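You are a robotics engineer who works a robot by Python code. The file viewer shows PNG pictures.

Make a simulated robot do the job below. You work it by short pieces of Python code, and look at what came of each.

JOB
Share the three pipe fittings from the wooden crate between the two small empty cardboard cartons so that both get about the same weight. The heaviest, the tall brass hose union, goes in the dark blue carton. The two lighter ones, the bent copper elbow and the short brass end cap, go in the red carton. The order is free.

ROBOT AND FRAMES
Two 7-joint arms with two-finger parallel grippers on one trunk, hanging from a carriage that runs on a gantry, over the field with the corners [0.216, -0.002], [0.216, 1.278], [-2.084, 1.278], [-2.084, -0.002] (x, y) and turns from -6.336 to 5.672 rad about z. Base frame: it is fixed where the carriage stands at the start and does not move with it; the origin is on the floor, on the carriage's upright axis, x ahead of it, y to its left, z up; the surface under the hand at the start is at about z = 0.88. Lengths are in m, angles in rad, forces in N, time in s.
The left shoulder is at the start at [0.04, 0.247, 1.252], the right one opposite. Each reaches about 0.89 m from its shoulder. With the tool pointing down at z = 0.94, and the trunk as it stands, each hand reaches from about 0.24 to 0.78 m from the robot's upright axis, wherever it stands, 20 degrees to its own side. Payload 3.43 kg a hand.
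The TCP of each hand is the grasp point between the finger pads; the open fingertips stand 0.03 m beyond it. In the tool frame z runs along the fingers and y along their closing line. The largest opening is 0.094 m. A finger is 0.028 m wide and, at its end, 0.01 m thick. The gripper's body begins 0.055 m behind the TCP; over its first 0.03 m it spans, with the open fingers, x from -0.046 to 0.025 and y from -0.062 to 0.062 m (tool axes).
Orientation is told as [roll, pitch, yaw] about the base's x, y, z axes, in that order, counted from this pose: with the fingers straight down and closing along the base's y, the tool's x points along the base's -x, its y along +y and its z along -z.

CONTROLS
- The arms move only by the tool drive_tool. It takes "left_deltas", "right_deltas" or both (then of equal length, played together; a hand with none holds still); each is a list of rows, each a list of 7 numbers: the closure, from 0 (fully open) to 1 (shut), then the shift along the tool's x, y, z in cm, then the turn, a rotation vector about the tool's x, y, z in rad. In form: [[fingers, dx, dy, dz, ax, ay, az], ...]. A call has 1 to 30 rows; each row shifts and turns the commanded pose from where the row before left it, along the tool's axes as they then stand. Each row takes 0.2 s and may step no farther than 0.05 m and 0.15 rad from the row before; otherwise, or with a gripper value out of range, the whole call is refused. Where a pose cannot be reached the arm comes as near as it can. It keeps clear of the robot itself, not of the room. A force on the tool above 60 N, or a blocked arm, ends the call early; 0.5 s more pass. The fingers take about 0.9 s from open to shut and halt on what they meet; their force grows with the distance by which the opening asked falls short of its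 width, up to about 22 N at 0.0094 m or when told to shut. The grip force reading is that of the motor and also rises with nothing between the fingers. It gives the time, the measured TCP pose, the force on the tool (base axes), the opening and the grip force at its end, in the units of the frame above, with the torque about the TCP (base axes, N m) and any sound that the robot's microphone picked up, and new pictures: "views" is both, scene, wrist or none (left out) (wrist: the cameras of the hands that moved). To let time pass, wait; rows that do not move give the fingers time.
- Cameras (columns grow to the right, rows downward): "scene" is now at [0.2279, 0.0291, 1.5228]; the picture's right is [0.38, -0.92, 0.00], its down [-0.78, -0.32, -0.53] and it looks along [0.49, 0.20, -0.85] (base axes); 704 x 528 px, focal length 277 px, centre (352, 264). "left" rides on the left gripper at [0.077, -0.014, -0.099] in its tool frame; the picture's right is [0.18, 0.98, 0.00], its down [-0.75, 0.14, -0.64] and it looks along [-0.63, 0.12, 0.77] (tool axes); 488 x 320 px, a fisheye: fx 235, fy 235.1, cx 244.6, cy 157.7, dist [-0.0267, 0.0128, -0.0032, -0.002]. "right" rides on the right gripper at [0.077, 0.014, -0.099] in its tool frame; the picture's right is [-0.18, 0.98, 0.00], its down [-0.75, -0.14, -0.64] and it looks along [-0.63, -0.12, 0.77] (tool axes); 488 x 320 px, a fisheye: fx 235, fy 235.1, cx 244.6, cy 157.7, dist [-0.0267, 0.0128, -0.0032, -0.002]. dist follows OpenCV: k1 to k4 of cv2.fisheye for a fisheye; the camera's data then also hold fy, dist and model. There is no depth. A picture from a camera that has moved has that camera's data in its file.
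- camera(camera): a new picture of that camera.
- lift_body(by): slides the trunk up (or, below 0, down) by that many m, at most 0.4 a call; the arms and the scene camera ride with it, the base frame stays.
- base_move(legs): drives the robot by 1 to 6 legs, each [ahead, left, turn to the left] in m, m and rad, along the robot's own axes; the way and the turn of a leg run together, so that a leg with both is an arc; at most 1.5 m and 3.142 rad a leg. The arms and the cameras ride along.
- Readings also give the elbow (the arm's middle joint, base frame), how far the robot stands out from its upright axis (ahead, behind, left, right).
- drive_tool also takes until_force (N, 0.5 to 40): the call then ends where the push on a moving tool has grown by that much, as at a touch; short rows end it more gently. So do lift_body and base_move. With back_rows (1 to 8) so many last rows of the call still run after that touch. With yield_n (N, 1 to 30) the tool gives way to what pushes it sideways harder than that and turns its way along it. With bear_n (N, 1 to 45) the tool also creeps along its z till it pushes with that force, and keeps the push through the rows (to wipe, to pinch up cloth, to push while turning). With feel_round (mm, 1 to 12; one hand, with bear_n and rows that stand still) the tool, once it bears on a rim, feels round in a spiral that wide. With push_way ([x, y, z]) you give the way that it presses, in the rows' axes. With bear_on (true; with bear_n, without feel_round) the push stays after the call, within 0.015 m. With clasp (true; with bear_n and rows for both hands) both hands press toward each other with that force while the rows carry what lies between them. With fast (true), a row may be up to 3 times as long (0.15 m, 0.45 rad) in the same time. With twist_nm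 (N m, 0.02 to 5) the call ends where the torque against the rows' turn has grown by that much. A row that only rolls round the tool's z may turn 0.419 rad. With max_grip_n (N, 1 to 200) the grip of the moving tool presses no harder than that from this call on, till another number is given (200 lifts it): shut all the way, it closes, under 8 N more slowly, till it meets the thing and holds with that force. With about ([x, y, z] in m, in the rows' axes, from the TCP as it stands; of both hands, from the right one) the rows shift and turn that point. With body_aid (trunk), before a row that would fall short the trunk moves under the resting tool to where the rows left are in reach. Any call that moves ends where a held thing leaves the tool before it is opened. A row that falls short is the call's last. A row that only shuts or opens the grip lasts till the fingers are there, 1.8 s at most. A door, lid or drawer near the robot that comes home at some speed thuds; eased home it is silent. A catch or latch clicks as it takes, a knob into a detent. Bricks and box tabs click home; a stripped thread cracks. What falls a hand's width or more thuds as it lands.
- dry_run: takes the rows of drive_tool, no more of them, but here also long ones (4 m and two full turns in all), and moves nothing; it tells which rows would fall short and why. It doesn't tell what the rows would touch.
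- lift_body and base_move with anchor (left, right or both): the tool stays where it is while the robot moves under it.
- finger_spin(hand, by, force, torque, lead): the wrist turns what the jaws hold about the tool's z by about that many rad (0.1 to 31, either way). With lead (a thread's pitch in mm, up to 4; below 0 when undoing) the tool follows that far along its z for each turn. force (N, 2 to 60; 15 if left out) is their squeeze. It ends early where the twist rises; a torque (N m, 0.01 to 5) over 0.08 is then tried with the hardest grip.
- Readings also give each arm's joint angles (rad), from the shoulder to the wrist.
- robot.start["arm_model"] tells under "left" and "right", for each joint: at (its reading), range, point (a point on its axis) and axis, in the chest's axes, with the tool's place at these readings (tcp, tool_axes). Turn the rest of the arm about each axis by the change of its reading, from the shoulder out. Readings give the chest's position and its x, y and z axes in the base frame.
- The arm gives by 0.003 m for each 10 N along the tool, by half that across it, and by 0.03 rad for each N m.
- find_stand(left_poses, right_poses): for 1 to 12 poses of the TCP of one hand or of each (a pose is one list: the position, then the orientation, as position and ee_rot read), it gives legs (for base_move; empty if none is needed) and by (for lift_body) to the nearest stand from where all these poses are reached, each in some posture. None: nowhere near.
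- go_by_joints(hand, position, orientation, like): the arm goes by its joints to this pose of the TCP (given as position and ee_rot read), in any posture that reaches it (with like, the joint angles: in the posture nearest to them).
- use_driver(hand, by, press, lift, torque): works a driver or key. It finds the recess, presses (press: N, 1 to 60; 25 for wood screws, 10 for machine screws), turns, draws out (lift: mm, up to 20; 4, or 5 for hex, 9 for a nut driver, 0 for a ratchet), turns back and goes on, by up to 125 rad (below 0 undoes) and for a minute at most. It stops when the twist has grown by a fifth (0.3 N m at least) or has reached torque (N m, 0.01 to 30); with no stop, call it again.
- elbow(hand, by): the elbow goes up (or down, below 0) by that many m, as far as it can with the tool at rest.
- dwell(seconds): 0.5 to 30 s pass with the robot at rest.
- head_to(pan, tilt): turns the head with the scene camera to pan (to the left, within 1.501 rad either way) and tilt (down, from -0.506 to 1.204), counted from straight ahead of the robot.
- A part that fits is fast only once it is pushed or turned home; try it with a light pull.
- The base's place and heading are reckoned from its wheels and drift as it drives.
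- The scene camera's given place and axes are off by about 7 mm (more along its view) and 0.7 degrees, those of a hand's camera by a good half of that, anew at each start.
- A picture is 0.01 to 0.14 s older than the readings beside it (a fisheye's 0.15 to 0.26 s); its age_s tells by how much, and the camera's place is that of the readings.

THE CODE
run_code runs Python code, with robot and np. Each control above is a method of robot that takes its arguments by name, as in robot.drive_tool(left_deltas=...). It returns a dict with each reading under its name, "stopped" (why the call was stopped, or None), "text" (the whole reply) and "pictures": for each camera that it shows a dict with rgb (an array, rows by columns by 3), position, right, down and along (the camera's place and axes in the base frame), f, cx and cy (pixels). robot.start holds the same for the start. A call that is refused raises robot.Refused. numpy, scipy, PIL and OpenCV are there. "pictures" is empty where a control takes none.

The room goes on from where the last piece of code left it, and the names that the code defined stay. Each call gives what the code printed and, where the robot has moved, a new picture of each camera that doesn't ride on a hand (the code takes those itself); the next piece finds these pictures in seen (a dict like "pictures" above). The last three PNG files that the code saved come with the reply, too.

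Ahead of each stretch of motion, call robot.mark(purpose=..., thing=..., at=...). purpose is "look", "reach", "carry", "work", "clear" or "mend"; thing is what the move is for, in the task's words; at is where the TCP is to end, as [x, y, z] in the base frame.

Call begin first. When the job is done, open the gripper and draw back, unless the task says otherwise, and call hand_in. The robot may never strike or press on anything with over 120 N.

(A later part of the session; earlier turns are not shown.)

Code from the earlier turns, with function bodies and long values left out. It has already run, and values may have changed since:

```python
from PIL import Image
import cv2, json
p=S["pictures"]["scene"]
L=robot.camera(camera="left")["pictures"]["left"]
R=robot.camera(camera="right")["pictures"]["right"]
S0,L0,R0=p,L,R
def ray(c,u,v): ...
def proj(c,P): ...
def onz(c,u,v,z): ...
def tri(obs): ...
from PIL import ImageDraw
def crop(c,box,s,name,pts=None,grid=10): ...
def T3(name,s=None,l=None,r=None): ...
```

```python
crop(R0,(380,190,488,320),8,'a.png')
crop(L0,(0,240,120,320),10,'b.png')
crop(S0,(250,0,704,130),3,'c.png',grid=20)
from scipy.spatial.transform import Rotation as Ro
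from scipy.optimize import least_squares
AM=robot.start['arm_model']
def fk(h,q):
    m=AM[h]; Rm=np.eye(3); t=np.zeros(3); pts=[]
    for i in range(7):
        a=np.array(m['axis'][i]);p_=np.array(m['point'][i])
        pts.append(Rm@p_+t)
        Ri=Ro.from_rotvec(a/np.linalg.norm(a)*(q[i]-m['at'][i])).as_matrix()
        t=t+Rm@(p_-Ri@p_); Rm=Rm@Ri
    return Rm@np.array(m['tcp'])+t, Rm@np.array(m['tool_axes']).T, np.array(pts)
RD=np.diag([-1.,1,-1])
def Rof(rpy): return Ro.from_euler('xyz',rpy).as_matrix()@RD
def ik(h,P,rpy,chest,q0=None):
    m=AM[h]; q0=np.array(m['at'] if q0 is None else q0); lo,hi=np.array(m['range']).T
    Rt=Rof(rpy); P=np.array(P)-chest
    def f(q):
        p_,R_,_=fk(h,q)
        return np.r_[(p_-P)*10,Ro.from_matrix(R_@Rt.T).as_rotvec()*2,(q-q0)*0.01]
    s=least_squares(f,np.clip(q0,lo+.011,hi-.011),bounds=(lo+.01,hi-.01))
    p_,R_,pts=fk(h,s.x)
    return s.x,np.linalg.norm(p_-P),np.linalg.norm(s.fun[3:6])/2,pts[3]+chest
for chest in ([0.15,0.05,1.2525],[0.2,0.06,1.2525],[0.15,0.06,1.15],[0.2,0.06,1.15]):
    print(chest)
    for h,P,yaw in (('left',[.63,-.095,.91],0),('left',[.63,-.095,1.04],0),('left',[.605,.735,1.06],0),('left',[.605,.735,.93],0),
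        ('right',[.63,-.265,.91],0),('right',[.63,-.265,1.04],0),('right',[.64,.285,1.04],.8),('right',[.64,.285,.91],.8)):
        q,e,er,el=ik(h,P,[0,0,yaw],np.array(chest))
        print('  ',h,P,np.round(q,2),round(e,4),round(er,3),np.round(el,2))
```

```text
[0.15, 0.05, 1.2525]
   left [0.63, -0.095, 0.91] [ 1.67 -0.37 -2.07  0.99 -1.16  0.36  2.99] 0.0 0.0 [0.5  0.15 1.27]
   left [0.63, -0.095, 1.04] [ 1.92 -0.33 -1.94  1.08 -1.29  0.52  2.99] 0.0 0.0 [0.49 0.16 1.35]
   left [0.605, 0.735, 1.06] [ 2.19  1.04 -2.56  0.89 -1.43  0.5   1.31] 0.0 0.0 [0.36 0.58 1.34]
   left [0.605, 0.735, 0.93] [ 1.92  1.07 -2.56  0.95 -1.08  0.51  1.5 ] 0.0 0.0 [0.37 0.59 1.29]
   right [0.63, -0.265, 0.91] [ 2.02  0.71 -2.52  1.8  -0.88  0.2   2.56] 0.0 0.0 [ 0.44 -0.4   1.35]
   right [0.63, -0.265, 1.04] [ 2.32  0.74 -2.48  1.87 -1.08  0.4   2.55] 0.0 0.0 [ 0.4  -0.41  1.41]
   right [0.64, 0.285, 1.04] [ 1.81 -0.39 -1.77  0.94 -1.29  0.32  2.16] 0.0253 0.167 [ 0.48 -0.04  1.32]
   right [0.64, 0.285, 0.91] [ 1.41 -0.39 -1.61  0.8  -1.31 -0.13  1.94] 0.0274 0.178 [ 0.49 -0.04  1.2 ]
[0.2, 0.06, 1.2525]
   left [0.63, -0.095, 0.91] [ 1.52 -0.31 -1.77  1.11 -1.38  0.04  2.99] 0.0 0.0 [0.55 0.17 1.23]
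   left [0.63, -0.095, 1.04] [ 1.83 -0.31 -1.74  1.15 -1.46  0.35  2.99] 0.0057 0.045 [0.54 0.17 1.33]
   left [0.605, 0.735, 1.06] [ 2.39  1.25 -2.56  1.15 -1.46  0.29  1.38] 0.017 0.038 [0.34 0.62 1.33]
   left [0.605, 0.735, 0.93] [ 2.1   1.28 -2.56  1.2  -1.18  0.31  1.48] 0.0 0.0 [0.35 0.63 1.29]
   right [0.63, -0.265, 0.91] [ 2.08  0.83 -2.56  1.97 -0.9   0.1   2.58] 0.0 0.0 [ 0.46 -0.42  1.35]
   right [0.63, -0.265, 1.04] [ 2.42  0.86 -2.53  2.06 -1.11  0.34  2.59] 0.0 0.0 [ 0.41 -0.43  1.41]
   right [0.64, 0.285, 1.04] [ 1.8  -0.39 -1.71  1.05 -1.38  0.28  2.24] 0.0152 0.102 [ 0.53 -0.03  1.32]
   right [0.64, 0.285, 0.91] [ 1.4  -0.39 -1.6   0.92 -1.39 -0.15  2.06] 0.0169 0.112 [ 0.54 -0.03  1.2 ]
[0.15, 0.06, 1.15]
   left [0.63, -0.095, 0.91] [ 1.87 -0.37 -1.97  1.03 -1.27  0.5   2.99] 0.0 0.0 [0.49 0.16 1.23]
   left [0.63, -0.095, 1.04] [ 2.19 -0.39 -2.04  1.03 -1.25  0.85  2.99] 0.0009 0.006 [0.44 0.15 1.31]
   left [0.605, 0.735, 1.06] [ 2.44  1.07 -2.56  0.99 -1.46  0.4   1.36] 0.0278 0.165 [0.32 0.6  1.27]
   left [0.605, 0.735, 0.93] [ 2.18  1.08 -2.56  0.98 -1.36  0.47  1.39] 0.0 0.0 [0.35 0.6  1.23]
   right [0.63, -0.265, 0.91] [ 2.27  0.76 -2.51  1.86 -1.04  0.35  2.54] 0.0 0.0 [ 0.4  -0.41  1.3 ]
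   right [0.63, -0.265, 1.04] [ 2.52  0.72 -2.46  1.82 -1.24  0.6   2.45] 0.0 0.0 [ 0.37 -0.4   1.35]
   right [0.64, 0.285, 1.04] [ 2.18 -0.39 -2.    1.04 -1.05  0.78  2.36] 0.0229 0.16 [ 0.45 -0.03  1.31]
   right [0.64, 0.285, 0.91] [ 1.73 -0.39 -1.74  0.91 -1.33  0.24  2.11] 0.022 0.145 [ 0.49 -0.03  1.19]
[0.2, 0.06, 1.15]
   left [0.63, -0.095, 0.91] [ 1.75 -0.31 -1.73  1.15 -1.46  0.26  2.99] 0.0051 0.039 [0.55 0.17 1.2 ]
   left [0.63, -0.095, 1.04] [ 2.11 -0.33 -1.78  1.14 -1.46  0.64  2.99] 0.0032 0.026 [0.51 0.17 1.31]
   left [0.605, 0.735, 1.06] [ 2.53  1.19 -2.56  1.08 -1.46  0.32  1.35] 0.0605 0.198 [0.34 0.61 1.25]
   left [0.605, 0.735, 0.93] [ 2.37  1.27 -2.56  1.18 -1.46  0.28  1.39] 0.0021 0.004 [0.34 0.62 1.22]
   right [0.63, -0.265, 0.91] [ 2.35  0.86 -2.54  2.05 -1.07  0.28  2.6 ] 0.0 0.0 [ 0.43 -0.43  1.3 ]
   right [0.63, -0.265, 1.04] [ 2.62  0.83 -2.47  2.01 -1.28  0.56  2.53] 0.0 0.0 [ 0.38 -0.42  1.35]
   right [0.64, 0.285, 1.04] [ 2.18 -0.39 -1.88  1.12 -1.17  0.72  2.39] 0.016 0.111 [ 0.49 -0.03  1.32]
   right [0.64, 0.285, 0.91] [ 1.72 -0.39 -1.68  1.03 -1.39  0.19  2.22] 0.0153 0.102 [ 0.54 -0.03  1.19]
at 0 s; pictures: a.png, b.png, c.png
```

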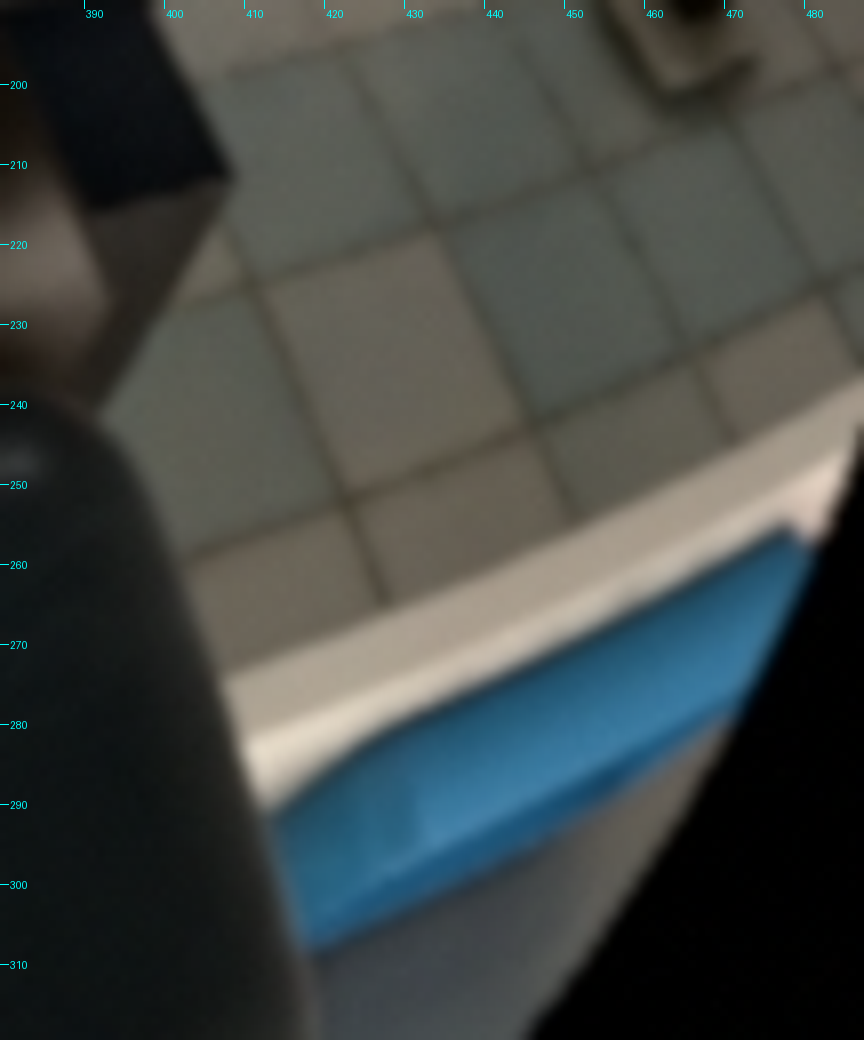

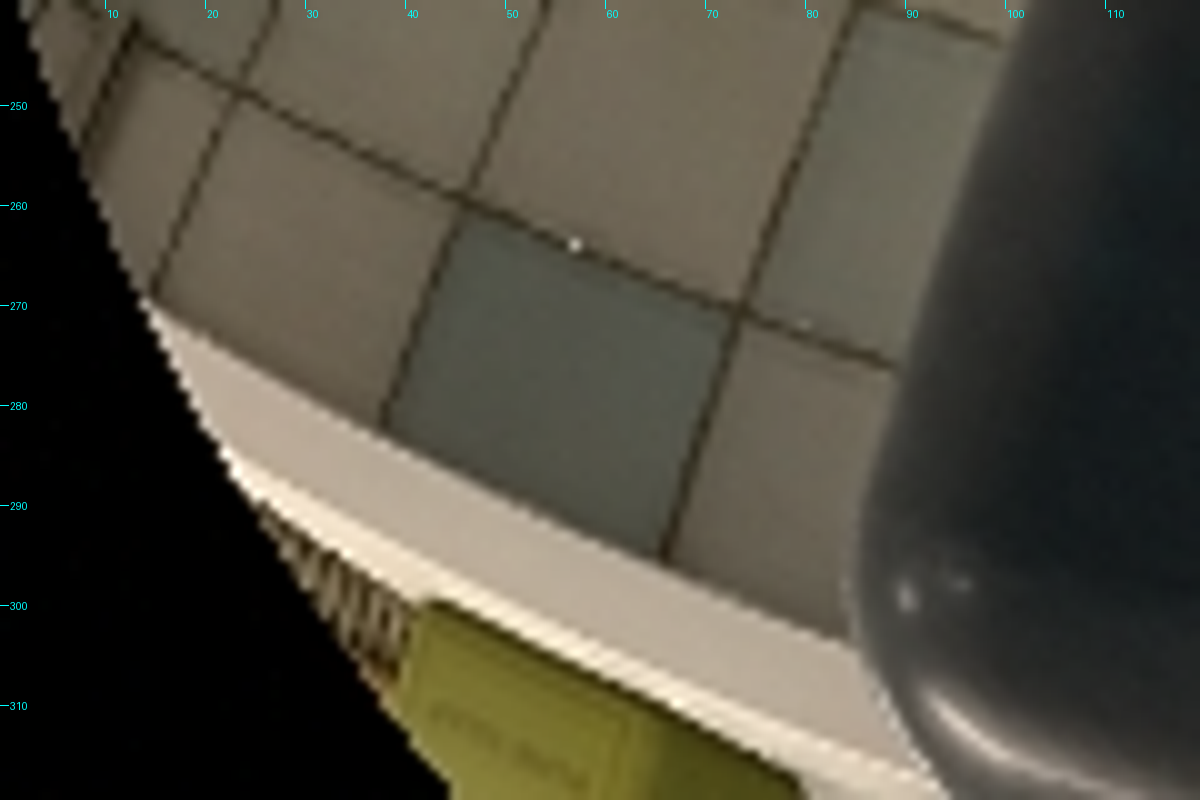

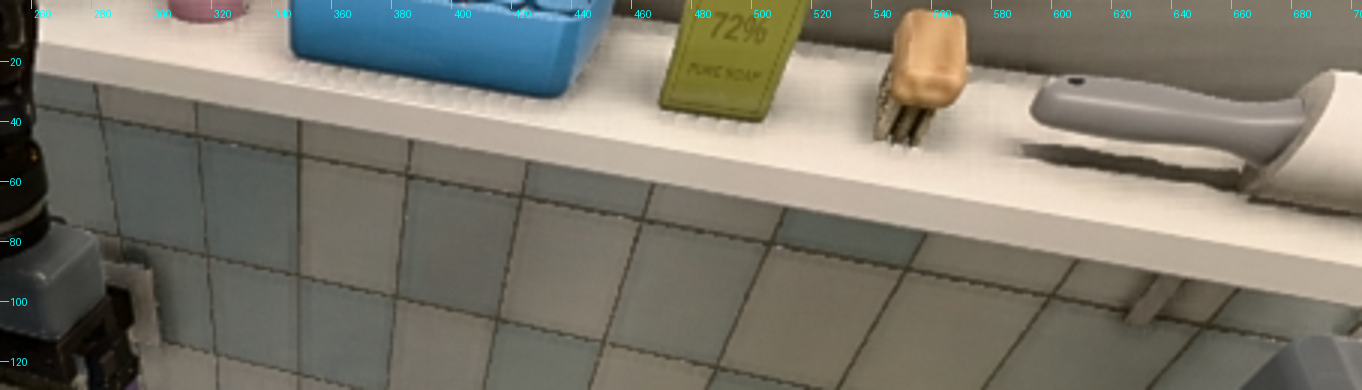

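```python
T3('soap corner',(504,39.5),(42,299.5))
T3('shelf tub corner',(347,18),None,(477,255))
crop(S0,(540,100,704,290),6,'a.png')
crop(S0,(185,40,315,185),7,'b.png')
for chest,lst in (([0.17,0.0,1.2525],(('left',[.63,-.095,.91],-.4),('left',[.63,-.095,1.04],-.4),('right',[.63,-.265,.91],1.57),('right',[.63,-.265,1.04],1.57))),
   ([0.17,0.2,1.2525],(('left',[.605,.735,1.06],0),('left',[.605,.735,.93],0),('right',[.63,-.177,.91],1.57),('right',[.64,.285,1.04],1.57),('right',[.64,.285,.91],1.57),('right',[.58,.285,1.04],1.57),('right',[.58,.285,.91],1.57)))):
    print(chest)
    for h,P,yaw in lst:
        q,e,er,el=ik(h,P,[0,0,yaw],np.array(chest))
        print('  ',h,P,np.round(q,2),round(e,4),round(er,3),np.round(el,2),np.round(fk(h,q)[2][4]+chest,3))
```

```text
soap corner [0.8962 0.0098 1.3169] [0.0005, 0.0005] 
shelf tub corner [0.9025 0.3198 1.3129] [0.0023, 0.0023] 
[0.17, 0.0, 1.2525]
   left [0.63, -0.095, 0.91] [ 1.77 -0.21 -2.11  1.34 -1.04  0.32  2.75] 0.0 0.0 [0.53 0.15 1.3 ] [ 0.606 -0.095  1.174]
   left [0.63, -0.095, 1.04] [ 2.02 -0.15 -1.99  1.42 -1.15  0.51  2.76] 0.0 0.0 [0.51 0.17 1.38] [ 0.592 -0.094  1.298]
   right [0.63, -0.265, 0.91] [ 2.06  0.6  -2.56  1.9  -0.8   0.18  1.17] 0.0 0.0 [ 0.48 -0.42  1.37] [ 0.617 -0.26   1.177]
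   right [0.63, -0.265, 1.04] [ 2.39  0.61 -2.56  1.99 -0.92  0.42  1.19] 0.0 0.0 [ 0.43 -0.43  1.44] [ 0.6   -0.253  1.301]
[0.17, 0.2, 1.2525]
   left [0.605, 0.735, 1.06] [ 2.48  1.19 -2.56  1.61 -1.45  0.29  1.86] 0.0 0.0 [0.32 0.75 1.35] [0.599 0.713 1.325]
   left [0.605, 0.735, 0.93] [ 2.16  1.2  -2.56  1.6  -1.14  0.19  1.91] 0.0 0.0 [0.34 0.76 1.31] [0.6   0.721 1.197]
   right [0.63, -0.177, 0.91] [ 2.07  0.88 -2.56  1.81 -0.93  0.17  0.83] 0.0 0.0 [ 0.42 -0.3   1.34] [ 0.62  -0.168  1.177]
   right [0.64, 0.285, 1.04] [ 2.18 -0.2  -2.21  1.48 -0.84  0.65  1.74] 0.0 0.0 [0.49 0.05 1.42] [0.593 0.277 1.292]
   right [0.64, 0.285, 0.91] [ 1.92 -0.28 -2.35  1.39 -0.74  0.47  1.74] 0.0 0.0 [0.52 0.07 1.34] [0.605 0.279 1.17 ]
   right [0.58, 0.285, 1.04] [ 2.21 -0.15 -2.1   1.69 -0.87  0.55  1.87] 0.0 0.0 [0.49 0.03 1.44] [0.541 0.273 1.296]
   right [0.58, 0.285, 0.91] [ 1.95 -0.25 -2.27  1.6  -0.77  0.35  1.86] 0.0 0.0 [0.52 0.06 1.35] [0.555 0.277 1.173]
at 0 s; pictures: a.png, b.png
```

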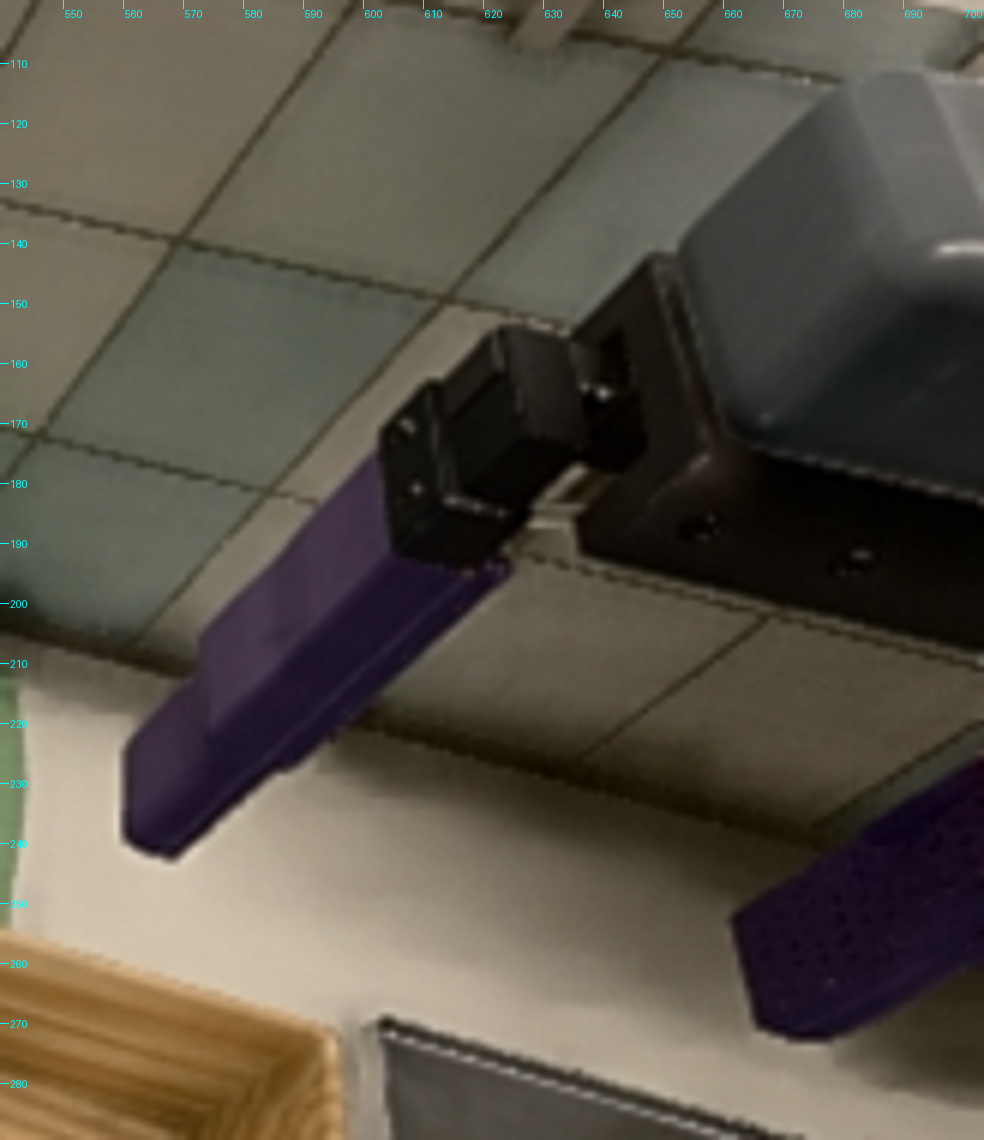

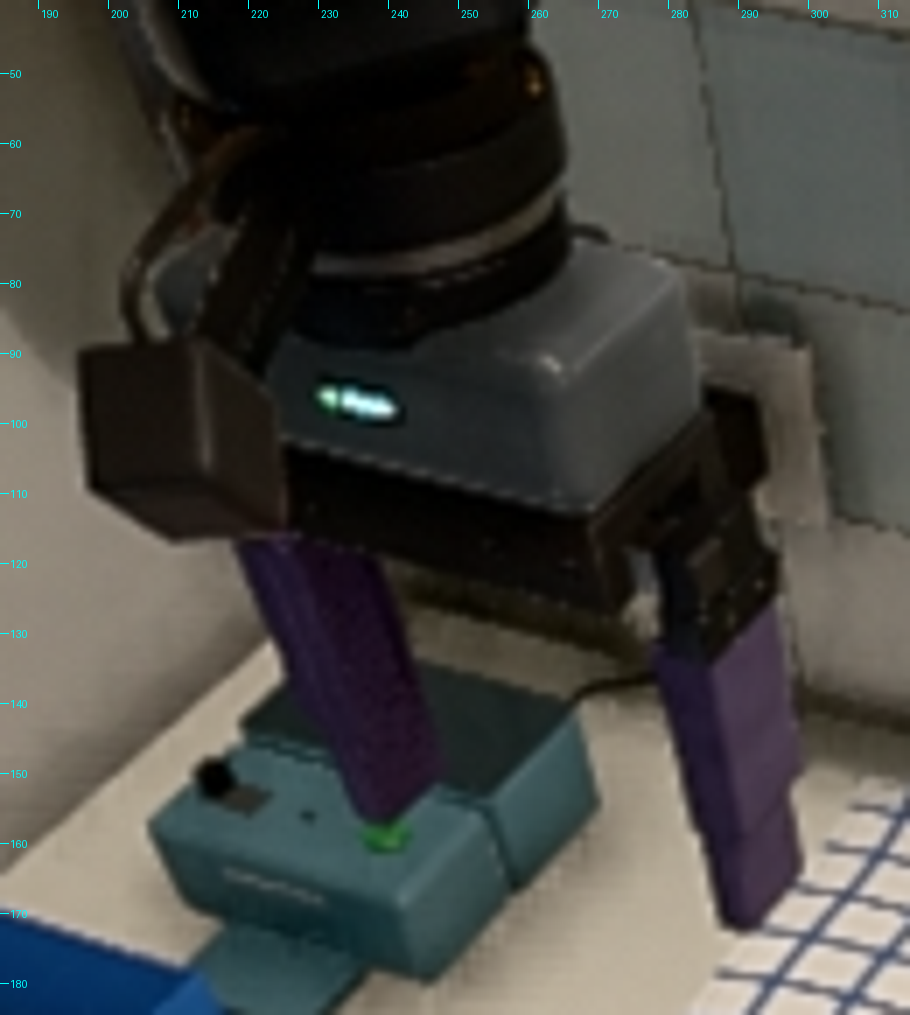

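```python
def show(r,hs=('left','right')):
    print('stopped:',r['stopped'],'clock',r['clock'])
    for h in hs:
        print(h,r[h+'_position'],r[h+'_ee_rot'],'F',r[h+'_contact_force'],'w',r[h+'_width'],'g',r[h+'_grip_force'],'q',r[h+'_joint angles'])
robot.mark(purpose="reach",thing="bent copper elbow",at=[0.655,-0.176,1.305])
last=robot.base_move(legs=[[0.15,0,0]])
print(last['text'])
S1=robot.camera(camera="scene")["pictures"]["scene"]
L1=robot.camera(camera="left")["pictures"]["left"]
R1=robot.camera(camera="right")["pictures"]["right"]
crop(R1,(0,0,488,320),3,'a.png',grid=20)
crop(L1,(0,0,488,320),3,'b.png',grid=20)
```

```text
clock: 1.5
left_position: [0.7019, 0.3275, 1.2376]
left_ee_rot: [0.0, 0.0, 0.006]
left_contact_force: [0.6, 0.4, -0.5]
left_moment: [0.02, 0.0, -0.03]
left_width: 0.0939
left_grip_force: 0.0
left_joint angles: [2.447, 0.45, -2.449, 1.286, -1.461, 0.836, 2.098]
left_elbow: [0.4088, 0.3796, 1.4778]
right_position: [0.656, -0.1729, 1.3036]
right_ee_rot: [-0.001, -0.001, 0.007]
right_contact_force: [0.7, 1.4, -0.2]
right_moment: [0.04, 0.03, -0.03]
right_width: 0.094
right_grip_force: 0.0
right_joint angles: [2.59, 0.251, -2.313, 1.405, -1.461, 1.009, 2.391]
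right_elbow: [0.3853, -0.3081, 1.5275]
trunk travel left (down, up): [-0.725, 0.056]
robot x, y, heading: [0.1494, 0.0014, 0.01]
stands out: [0.607, 0.094, 0.459, 0.39]
chest position: [0.1507, 0.0013, 1.2516]
chest axes: [[1.0, 0.0063, 0.0], [-0.0063, 1.0, 0.0], [0.0, 0.0, 1.0]]
head pan, tilt: [0.394, 1.007]
at 2 s; pictures: scene, a.png, b.png
```

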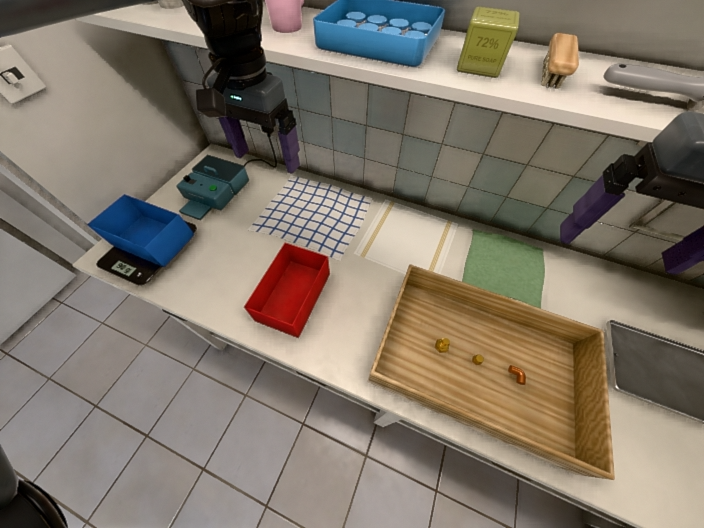

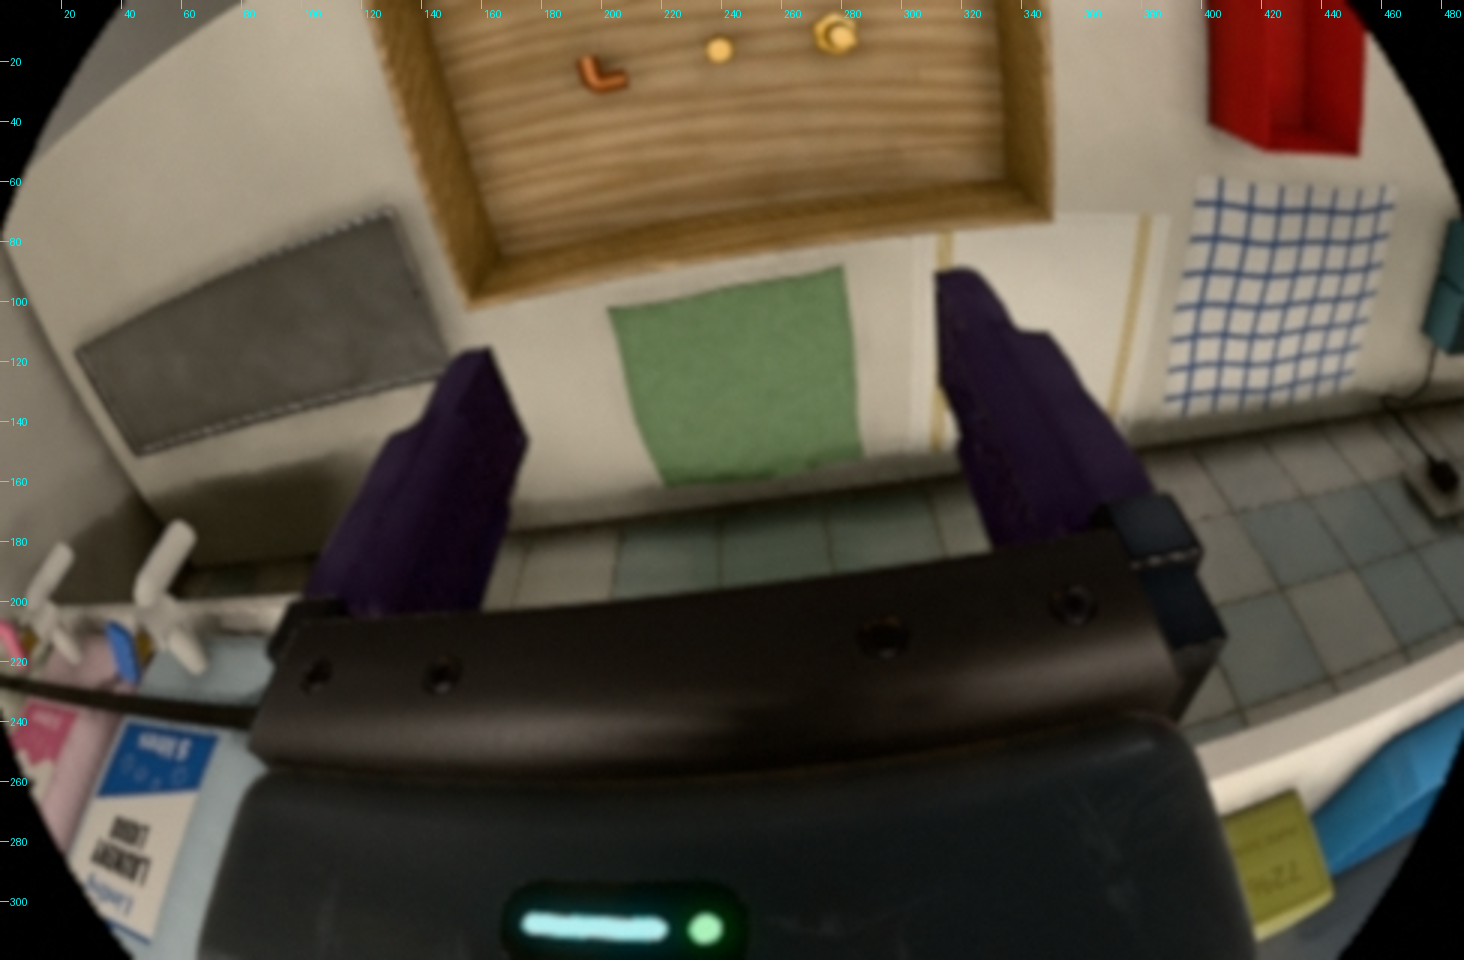

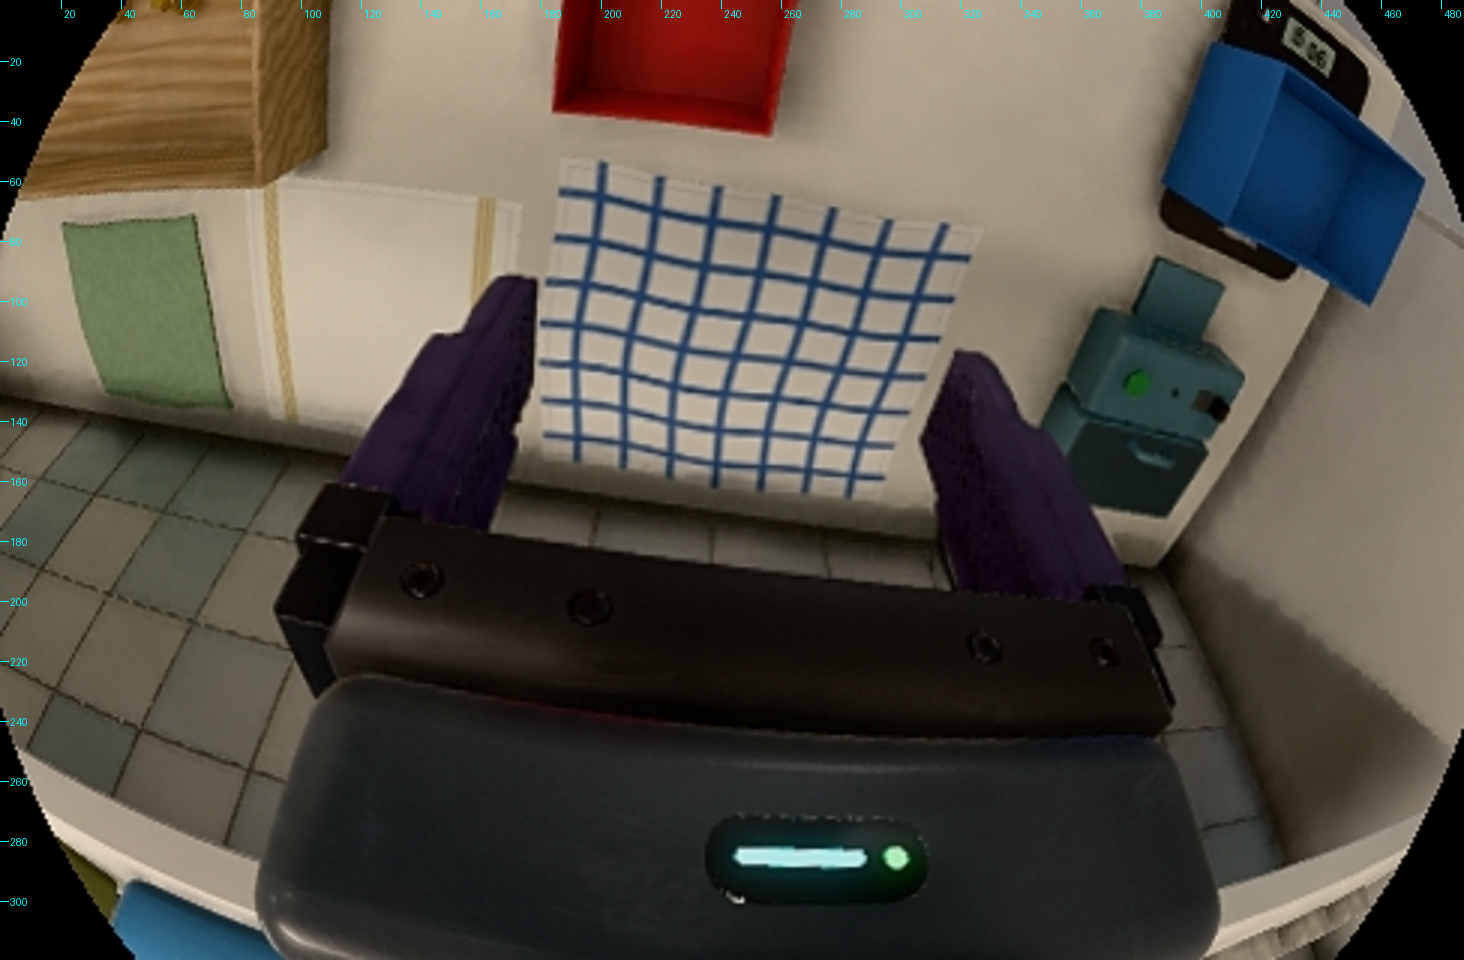

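```python
def pose(h,r=None):
    r=r or last
    return np.array(r[h+'_position'],float),Rof(r[h+'_ee_rot'])
def rounded(pts,rad):
    pts=[np.array(x,float) for x in pts]; out=[pts[0]]
    for i in range(1,len(pts)-1):
        a,b,c=pts[i-1:i+2]; la,lc=np.linalg.norm(a-b),np.linalg.norm(c-b)
        ra=min(rad,la*(0.9 if i==1 else .5)); rc=min(rad,lc*(0.9 if i==len(pts)-2 else .5))
        p0=b+(a-b)/la*ra; p2=b+(c-b)/lc*rc
        for t in np.linspace(0,1,15): out.append((1-t)**2*p0+2*t*(1-t)*b+t*t*p2)
    out.append(pts[-1]); return np.array(out)
def prof(n,ramp=2.5):
    t=np.arange(n)+.5; v=np.minimum(1,np.minimum(t,n-t)/ramp); return np.cumsum(v)/v.sum()
def plan(h,wps,yaw,c0,c1=None,step=.042,rad=.06,rot=(0,1),cl=(0,1),nmin=2):
    c1=c0 if c1 is None else c1
    P0,Ra=pose(h); Rb=Rof([0,0,yaw]); rv=Ro.from_matrix(Rb@Ra.T).as_rotvec()
    path=rounded([P0]+list(wps),rad); s=np.r_[0,np.cumsum(np.linalg.norm(np.diff(path,axis=0),axis=1))]
    for n in range(nmin,61):
        rows=[];P,Rc=P0,Ra;Ps=[]
        for u in prof(n):
            Pn=np.array([np.interp(u*s[-1],s,path[:,k]) for k in range(3)])
            w=np.clip((u-rot[0])/(rot[1]-rot[0]),0,1); Rn=Ro.from_rotvec(rv*w).as_matrix()@Ra
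            c=c0+(c1-c0)*np.clip((u-cl[0])/(cl[1]-cl[0]),0,1)
            rows.append([float(c),*(Rc.T@(Pn-P)*100).tolist(),*Ro.from_matrix(Rc.T@Rn).as_rotvec().tolist()]); P,Rc=Pn,Rn; Ps.append(Pn)
        A=np.array(rows)
        if np.linalg.norm(A[:,1:4],axis=1).max()<=step*100 and np.linalg.norm(A[:,4:],axis=1).max()<=.145: break
    plan.Ps=np.array(Ps)
    return rows
def drive(h,rows,**k):
    global last
    last=robot.drive_tool(**{h+'_deltas':rows},**k); show(last,(h,)); return last
def dry(h,rows): 
    r=robot.dry_run(**{h+'_deltas':rows}); print(len(rows),'rows; dry:',r['text']); return r
def cw(w): return 1-w/0.094
def cam(n): return robot.camera(camera=n)["pictures"][n]
for nm,a,b in (('union',(290,79.5),(279.5,12)),('cap',(253.3,81),(239.2,16.2)),('bend',(215.5,89),(198.5,27))):
    print(nm,tri([(R0,*a),(R1,*b)]),onz(R1,*b,{'union':.914,'cap':.892,'bend':.885}[nm]))
rows=plan('right',[[0.630,-0.264,1.04],[0.630,-0.264,0.975]],np.pi/2,0,cw(.06),cl=(.1,.7))
d=dry('right',rows); print(d.keys())
```

```text
union (array([ 0.623 , -0.0974,  0.922 ]), [0.0005, 0.0005]) [ 0.6237 -0.0958  0.914 ]
cap (array([ 0.6215, -0.1777,  0.9026]), [0.0008, 0.0008]) [ 0.6224 -0.1773  0.892 ]
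bend (array([ 0.6268, -0.2669,  0.8962]), [0.0016, 0.0016]) [ 0.6279 -0.2676  0.885 ]
14 rows; dry: every row is in reach
dict_keys(['stopped', 'text', 'every row is in reach', 'pictures'])
at 2 s; pictures: scene
```

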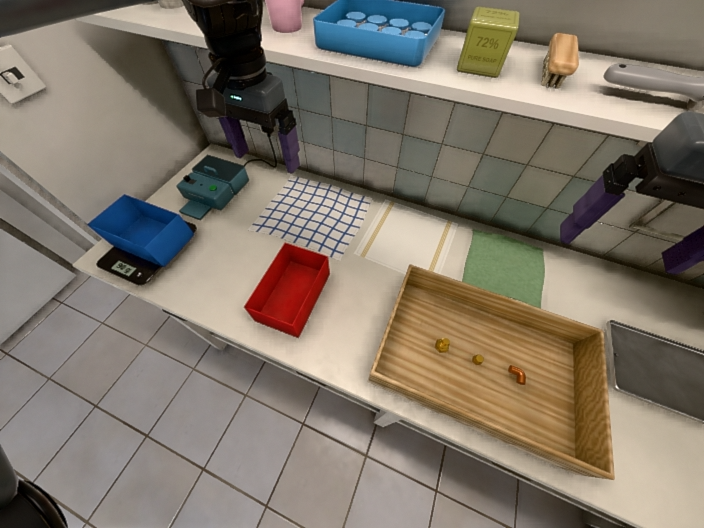

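```python
rows=plan('right',[[0.627,-0.262,1.04],[0.627,-0.262,0.965]],np.pi/2,0,cw(.06),cl=(.1,.7))
robot.mark(purpose="reach",thing="bent copper elbow",at=[0.627,-0.262,0.965])
drive('right',rows)
R2=cam('right'); S2=cam('scene'); r2=last
print({k:v for k,v in R2.items() if k!='rgb'})
def tips(h,r,dx=.012):
    P,Rm=pose(h,r); w=r[h+'_width']/2
    return [P+Rm@np.array([x,y,.03]) for x in (-dx,dx) for y in (-w,w)]
crop(R2,(140,0,400,180),6,'a.png',pts=tips('right',r2))
crop(S2,(420,280,600,410),8,'b.png',pts=tips('right',r2))
```

```text
stopped: None clock 4.9
right [0.6275, -0.2613, 0.9651] [0.003, 0.0, 1.572] F [0.7, 0.4, 0.1] w 0.0589 g 0.1 q [1.984, 0.742, -2.225, 1.862, -1.14, 0.19, 1.066]
{'position': array([ 0.6148, -0.3383,  1.0638]), 'right': array([-0.9831,  0.183 ,  0.003 ]), 'down': array([0.1423, 0.754 , 0.6412]), 'along': array([ 0.1151,  0.6308, -0.7673]), 'f': 235.0, 'cx': 244.6, 'cy': 157.7, 'fy': 235.1, 'dist': array([-0.0267,  0.0128, -0.0032, -0.002 ]), 'model': 'fisheye', 'age_s': 0.186}
at 5 s; pictures: scene, a.png, b.png
```

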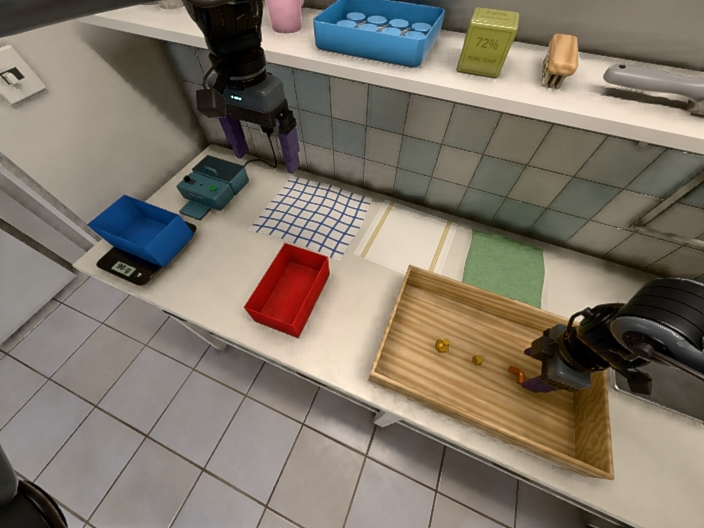

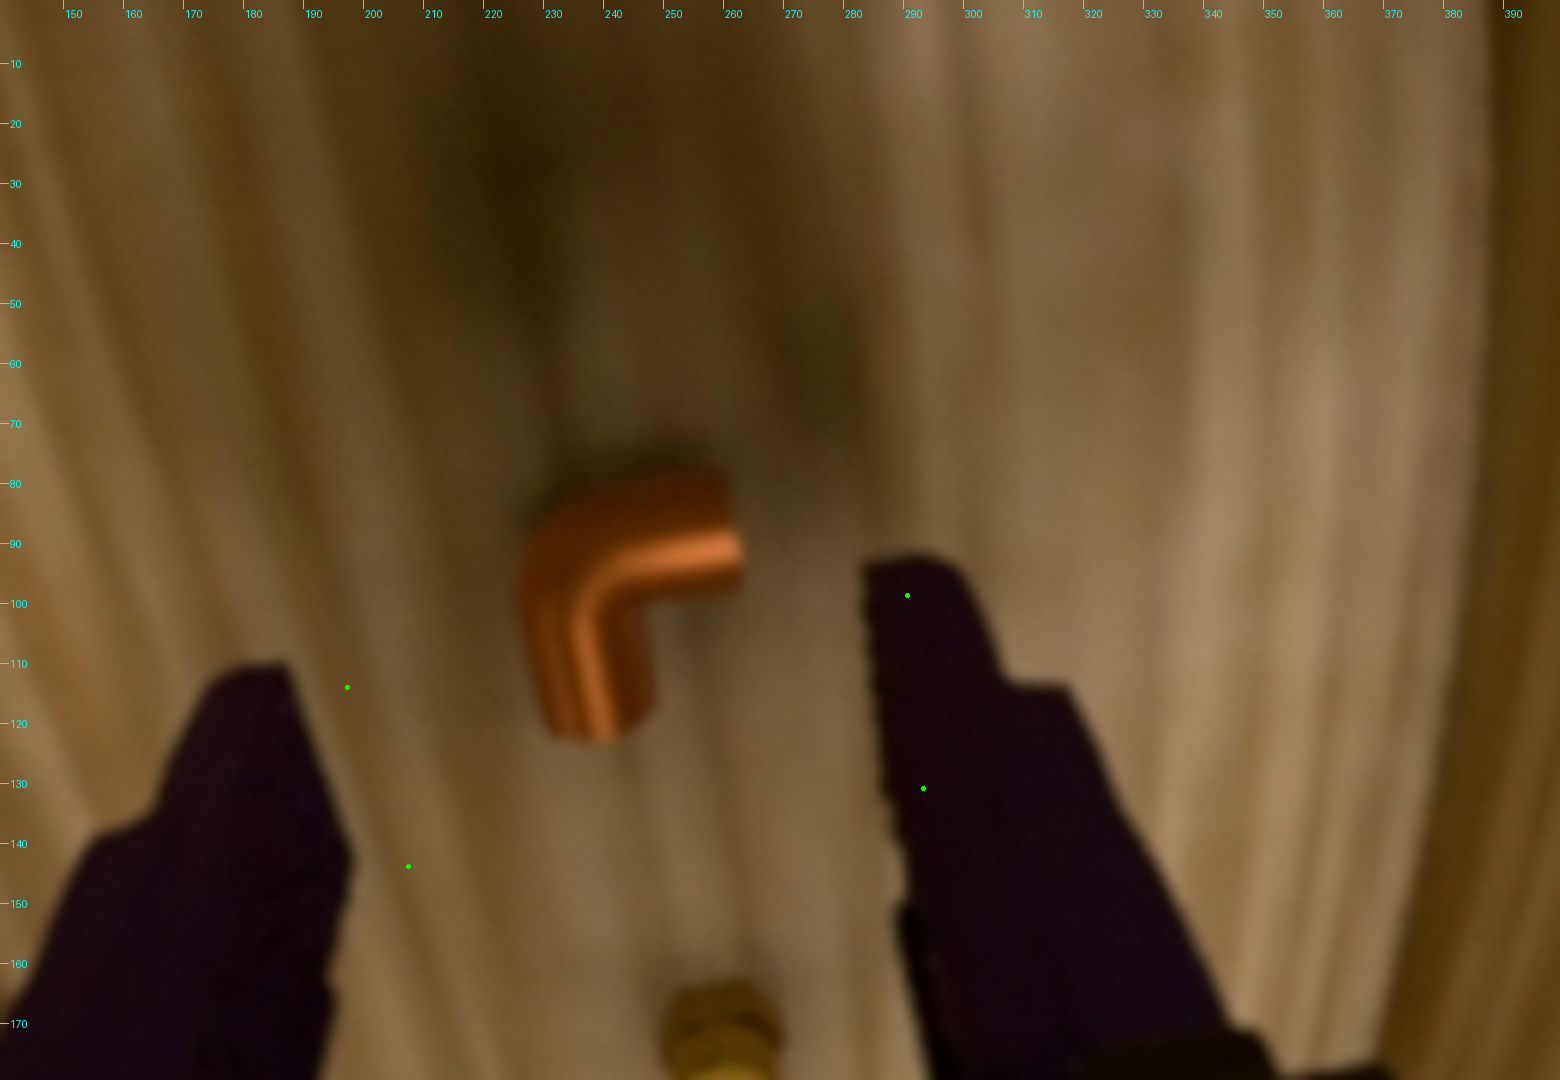

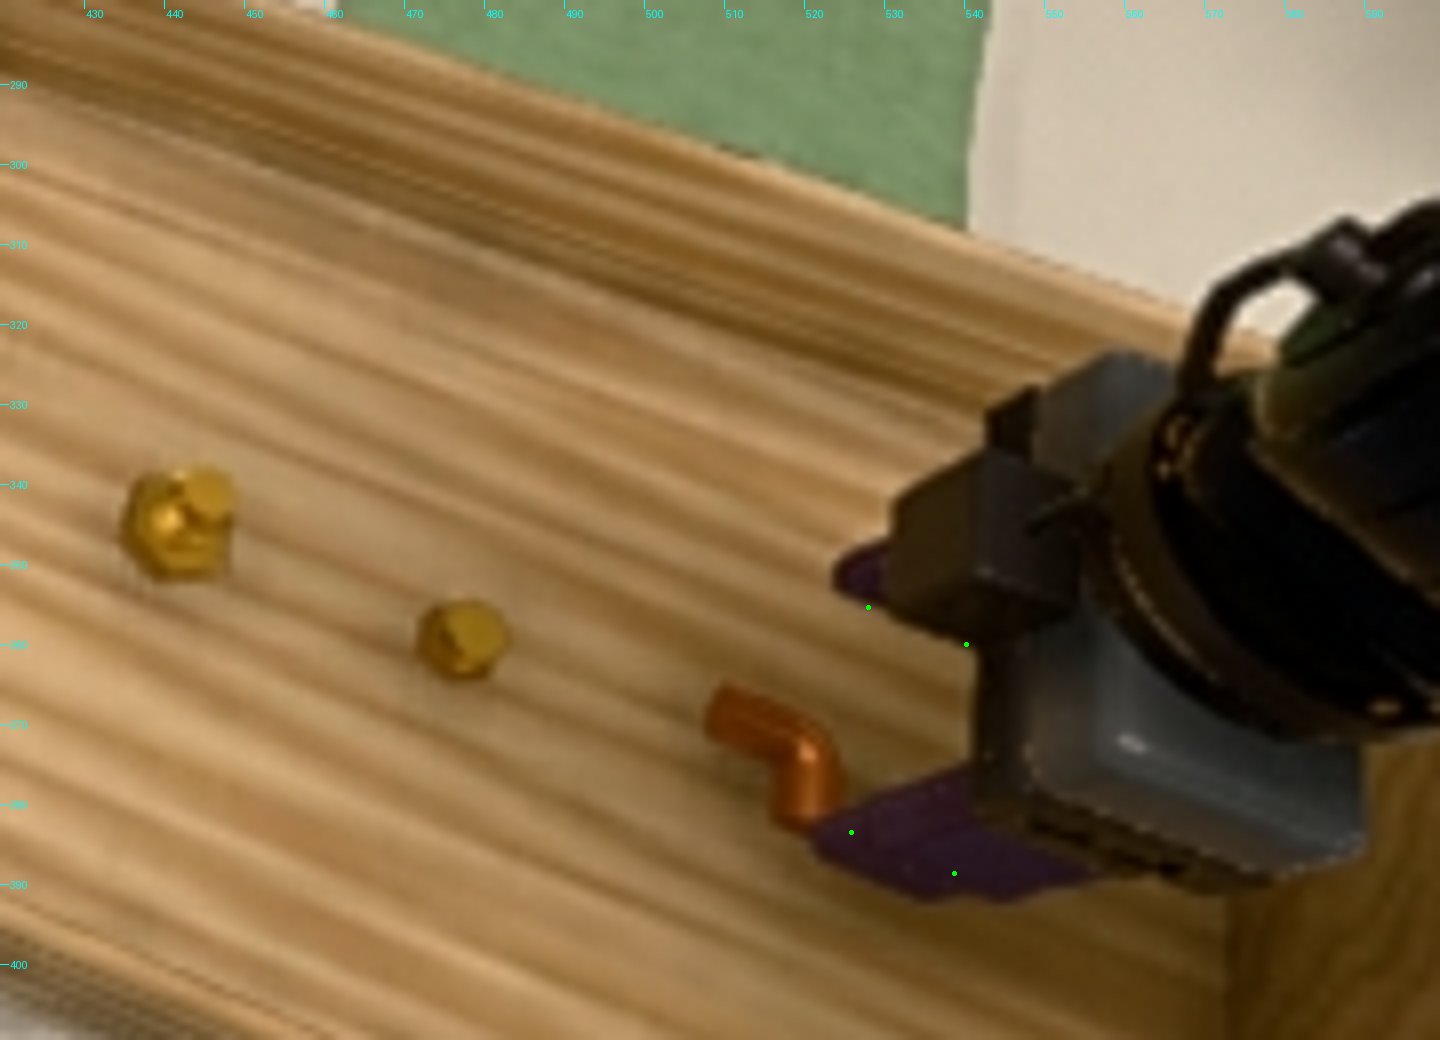

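```python
r0=robot.start
PIC={'S0':(S0,'scene',0),'L0':(L0,'left',0),'R0':(R0,'right',0),'S1':(S1,'scene',1),'L1':(L1,'left',1),'R1':(R1,'right',1),'S2':(S2,'scene',1),'R2':(R2,'right',1)}
OBS={
'union':{'S0':(457.2,284),'L0':(57,64),'R0':(290,79.5),'R1':(279.8,12),'S2':(445.7,341)},
'cap':{'S0':(486.8,299.3),'L0':(41.3,62),'R0':(253.3,81),'R1':(239.2,16.2),'S2':(479.3,358.4)},
'ea':{'S0':(513.7,307.3),'L0':(29,64.3),'R0':(225,88),'R1':(208.7,25.8),'S2':(508.7,368.2),'R2':(239.7,117.6)},
'eb':{'S0':(523.7,319.6),'L0':(23,57.3),'R0':(212.6,80.9),'R1':(195,18.6),'S2':(520.2,383),'R2':(261.2,87.5)},
'rNL':{'S0':(277.7,254),'L0':(259,22),'R0':(453,37.3)},
'rNR':{'S0':(322.3,268),'L0':(184.5,14.7),'R0':(421,35.3)},
'rFR':{'S0':(349,213.7),'L0':(180.3,114.5),'R0':(414,106),'L1':(183.7,36.7)},
'rFL':{'S0':(310,202.7),'L0':(242.3,121),'R0':(443.7,102.8),'L1':(257,45),'R1':(452.7,51.3)},
'rbNR':{'S0':(324,284.7),'L0':(194,11),'R0':(401.5,27)},
'rbNL':{'S0':(284,271.5),'L0':(256.5,17),'R0':(433,29)},
'bNL':{'S0':(131,187),'L0':(451.5,112),'L1':(474.3,59.3)},
'bNR':{'S0':(185.7,206),'L0':(402.5,88.5),'L1':(428.3,24.7)},
'bFR':{'S0':(212,178),'L0':(380.5,135.7),'L1':(407.7,74.3)},
'bFL':{'S0':(161.5,162),'L0':(429.5,149.5),'L1':(456.3,101.3)},
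'bbNR':{'S0':(199,226.7),'L0':(383.7,72.3),'L1':(403.3,13.7)},
'bbFR':{'S0':(224,199),'L0':(364.3,115.7),'L1':(387,59.7)},
}
def intool(c,h,r):
    P,Rm=pose(h,r); d=dict(c); d['position']=Rm.T@(c['position']-P)
    for k in ('right','down','along'): d[k]=Rm.T@c[k]
    return d
CT={'right':intool(R2,'right',r2),'left':intool(L0,'left',r0)}
CT['right']['position']=np.array([.077,.014,-.099]); CT['left']['position']=np.array([.077,-.014,-.099])
TIP=[('right',1,-.047,(163,115.3)),('right',-1,-.047,(176,146.5)),('right',1,.047,(311.5,90)),('right',-1,.047,(313,126)),
('right',1,-.0295,(187.3,109.7)),('right',-1,-.0295,(198.5,142.5)),('right',1,.0295,(283.3,93.3)),
('left',1,-.047,(178.7,92.5)),('left',-1,-.047,(177.7,127)),('left',1,.047,(318,116.2)),('left',-1,.047,(306.4,146.3))]
def corr(c,m,e=None,b=None):
    A=np.array([c['right'],c['down'],c['along']]).T
    P=c['position']+A@m[:3]; A=A@Ro.from_rotvec(m[3:]).as_matrix()
    if e is not None: P=P+e[:3]; A=Ro.from_rotvec(e[3:]).as_matrix()@A
    if b is not None:
        Z=Ro.from_rotvec([0,0,b[2]]).as_matrix(); P=Z@P+[b[0],b[1],0]; A=Z@A
    d=dict(c); d['position']=P; d['right'],d['down'],d['along']=A.T; return d
def bundle(ref=1):
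    cams=['scene','left','right']; pics=list(PIC); pts=list(OBS); st=sorted({v[2] for v in PIC.values()}-{ref})
    P0=np.array([tri([(PIC[k][0],*uv) for k,uv in OBS[n].items()])[0] for n in pts])
    n1=18;n2=n1+6*len(pics);n3=n2+3*len(st)
    def un(x):
        M=dict(zip(cams,x[:18].reshape(3,6)));E=dict(zip(pics,x[n1:n2].reshape(-1,6)));B=dict(zip(st,x[n2:n3].reshape(-1,3)))
        C={k:corr(PIC[k][0],M[PIC[k][1]],E[k],B.get(PIC[k][2])) for k in pics}
        return M,E,B,C,x[n3],dict(zip(pts,x[n3+1:].reshape(-1,3)))
    def f(x):
        M,E,B,C,a,PT=un(x); r=[]
        for n in pts:
            for k,uv in OBS[n].items(): r+=list((proj(C[k],PT[n])-uv)/.6)
        for h,sx,y,uv in TIP: r+=list((proj(corr(CT[h],M[h]),[sx*a,y,.03])-uv)/1.0)
        for k in cams: r+=list(M[k]/(np.array([.005,.005,.008,.008,.008,.008])*(1 if k=='scene' else .6)))
        for k in pics: r+=list(E[k]/.001)
        for k in st: r+=list(B[k]/[.003,.003,.005])
        r.append((a-.013)/.002); return np.array(r)
    s=least_squares(f,np.r_[np.zeros(n3),.013,P0.ravel()],x_scale=.001,loss='soft_l1')
    M,E,B,C,a,PT=un(s.x); cov=np.linalg.inv(s.jac.T@s.jac); sd=np.sqrt(np.diag(cov))[n3+1:].reshape(-1,3)
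    print('cost',s.cost,len(s.fun),'a',a,B); print(M)
    for n,d in zip(pts,sd): print(n,PT[n],d)
    return M,C,PT
M,C,PT=bundle()
z=(PT['ea'][2]+PT['eb'][2])/2
for n,uv in (('a outer',(226.3,103)),('a outer end',(230.3,119.5)),('a inner',(246.8,102)),('a inner end',(248.7,116)),('b outer',(243,79.7)),('b outer end',(259,77.5)),('b inner',(248,99.3)),('b inner end',(261.5,97.3))):
    print(n,onz(C['R2'],*uv,z))
```

```text
cost 14.937614098933384 214 a 0.013019989613603662 {0: array([ 0.0003, -0.0003,  0.0011])}
{'scene': array([0.0002, 0.0013, 0.0018, 0.0022, 0.0095, 0.0007]), 'left': array([-0.0024,  0.0024, -0.0057,  0.0018,  0.0008,  0.0042]), 'right': array([ 0.0034,  0.0015,  0.0036,  0.0012,  0.0063, -0.0001])}
union [ 0.6258 -0.0918  0.9247] [0.0014 0.0016 0.0026]
cap [ 0.6252 -0.1717  0.9035] [0.0014 0.0016 0.003 ]
ea [ 0.633  -0.2387  0.8933] [0.0011 0.0013 0.0024]
eb [ 0.611  -0.263   0.8941] [0.0011 0.0012 0.0026]
rNL [0.5146 0.3378 0.9617] [0.0017 0.0018 0.0033]
rNR [0.5196 0.22   0.9627] [0.0017 0.0017 0.0026]
rFR [0.7043 0.2268 0.9634] [0.0017 0.0015 0.0026]
rFL [0.7013 0.3455 0.961 ] [0.0018 0.0016 0.0031]
rbNR [0.5186 0.2197 0.8821] [0.0017 0.0019 0.0032]
rbNL [0.5141 0.338  0.8794] [0.0019 0.002  0.0038]
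bNL [0.546  0.8179 0.9809] [0.0026 0.0075 0.0059]
bNR [0.5509 0.6406 0.9717] [0.0023 0.0046 0.0053]
bFR [0.6624 0.6341 0.9805] [0.0026 0.005  0.0055]
bFL [0.6623 0.8175 0.9814] [0.0032 0.0086 0.0066]
bbNR [0.5458 0.634  0.8951] [0.0023 0.0045 0.0058]
bbFR [0.6608 0.6279 0.903 ] [0.0027 0.0049 0.0062]
a outer [ 0.6405 -0.2544  0.8937]
a outer end [ 0.6406 -0.2387  0.8937]
a inner [ 0.6243 -0.2522  0.8937]
a inner end [ 0.625  -0.2392  0.8937]
b outer [ 0.6238 -0.2716  0.8937]
b outer end [ 0.6116 -0.2712  0.8937]
b inner [ 0.6229 -0.2544  0.8937]
b inner end [ 0.6122 -0.2543  0.8937]
at 5 s; pictures: none, as the robot has not moved
```

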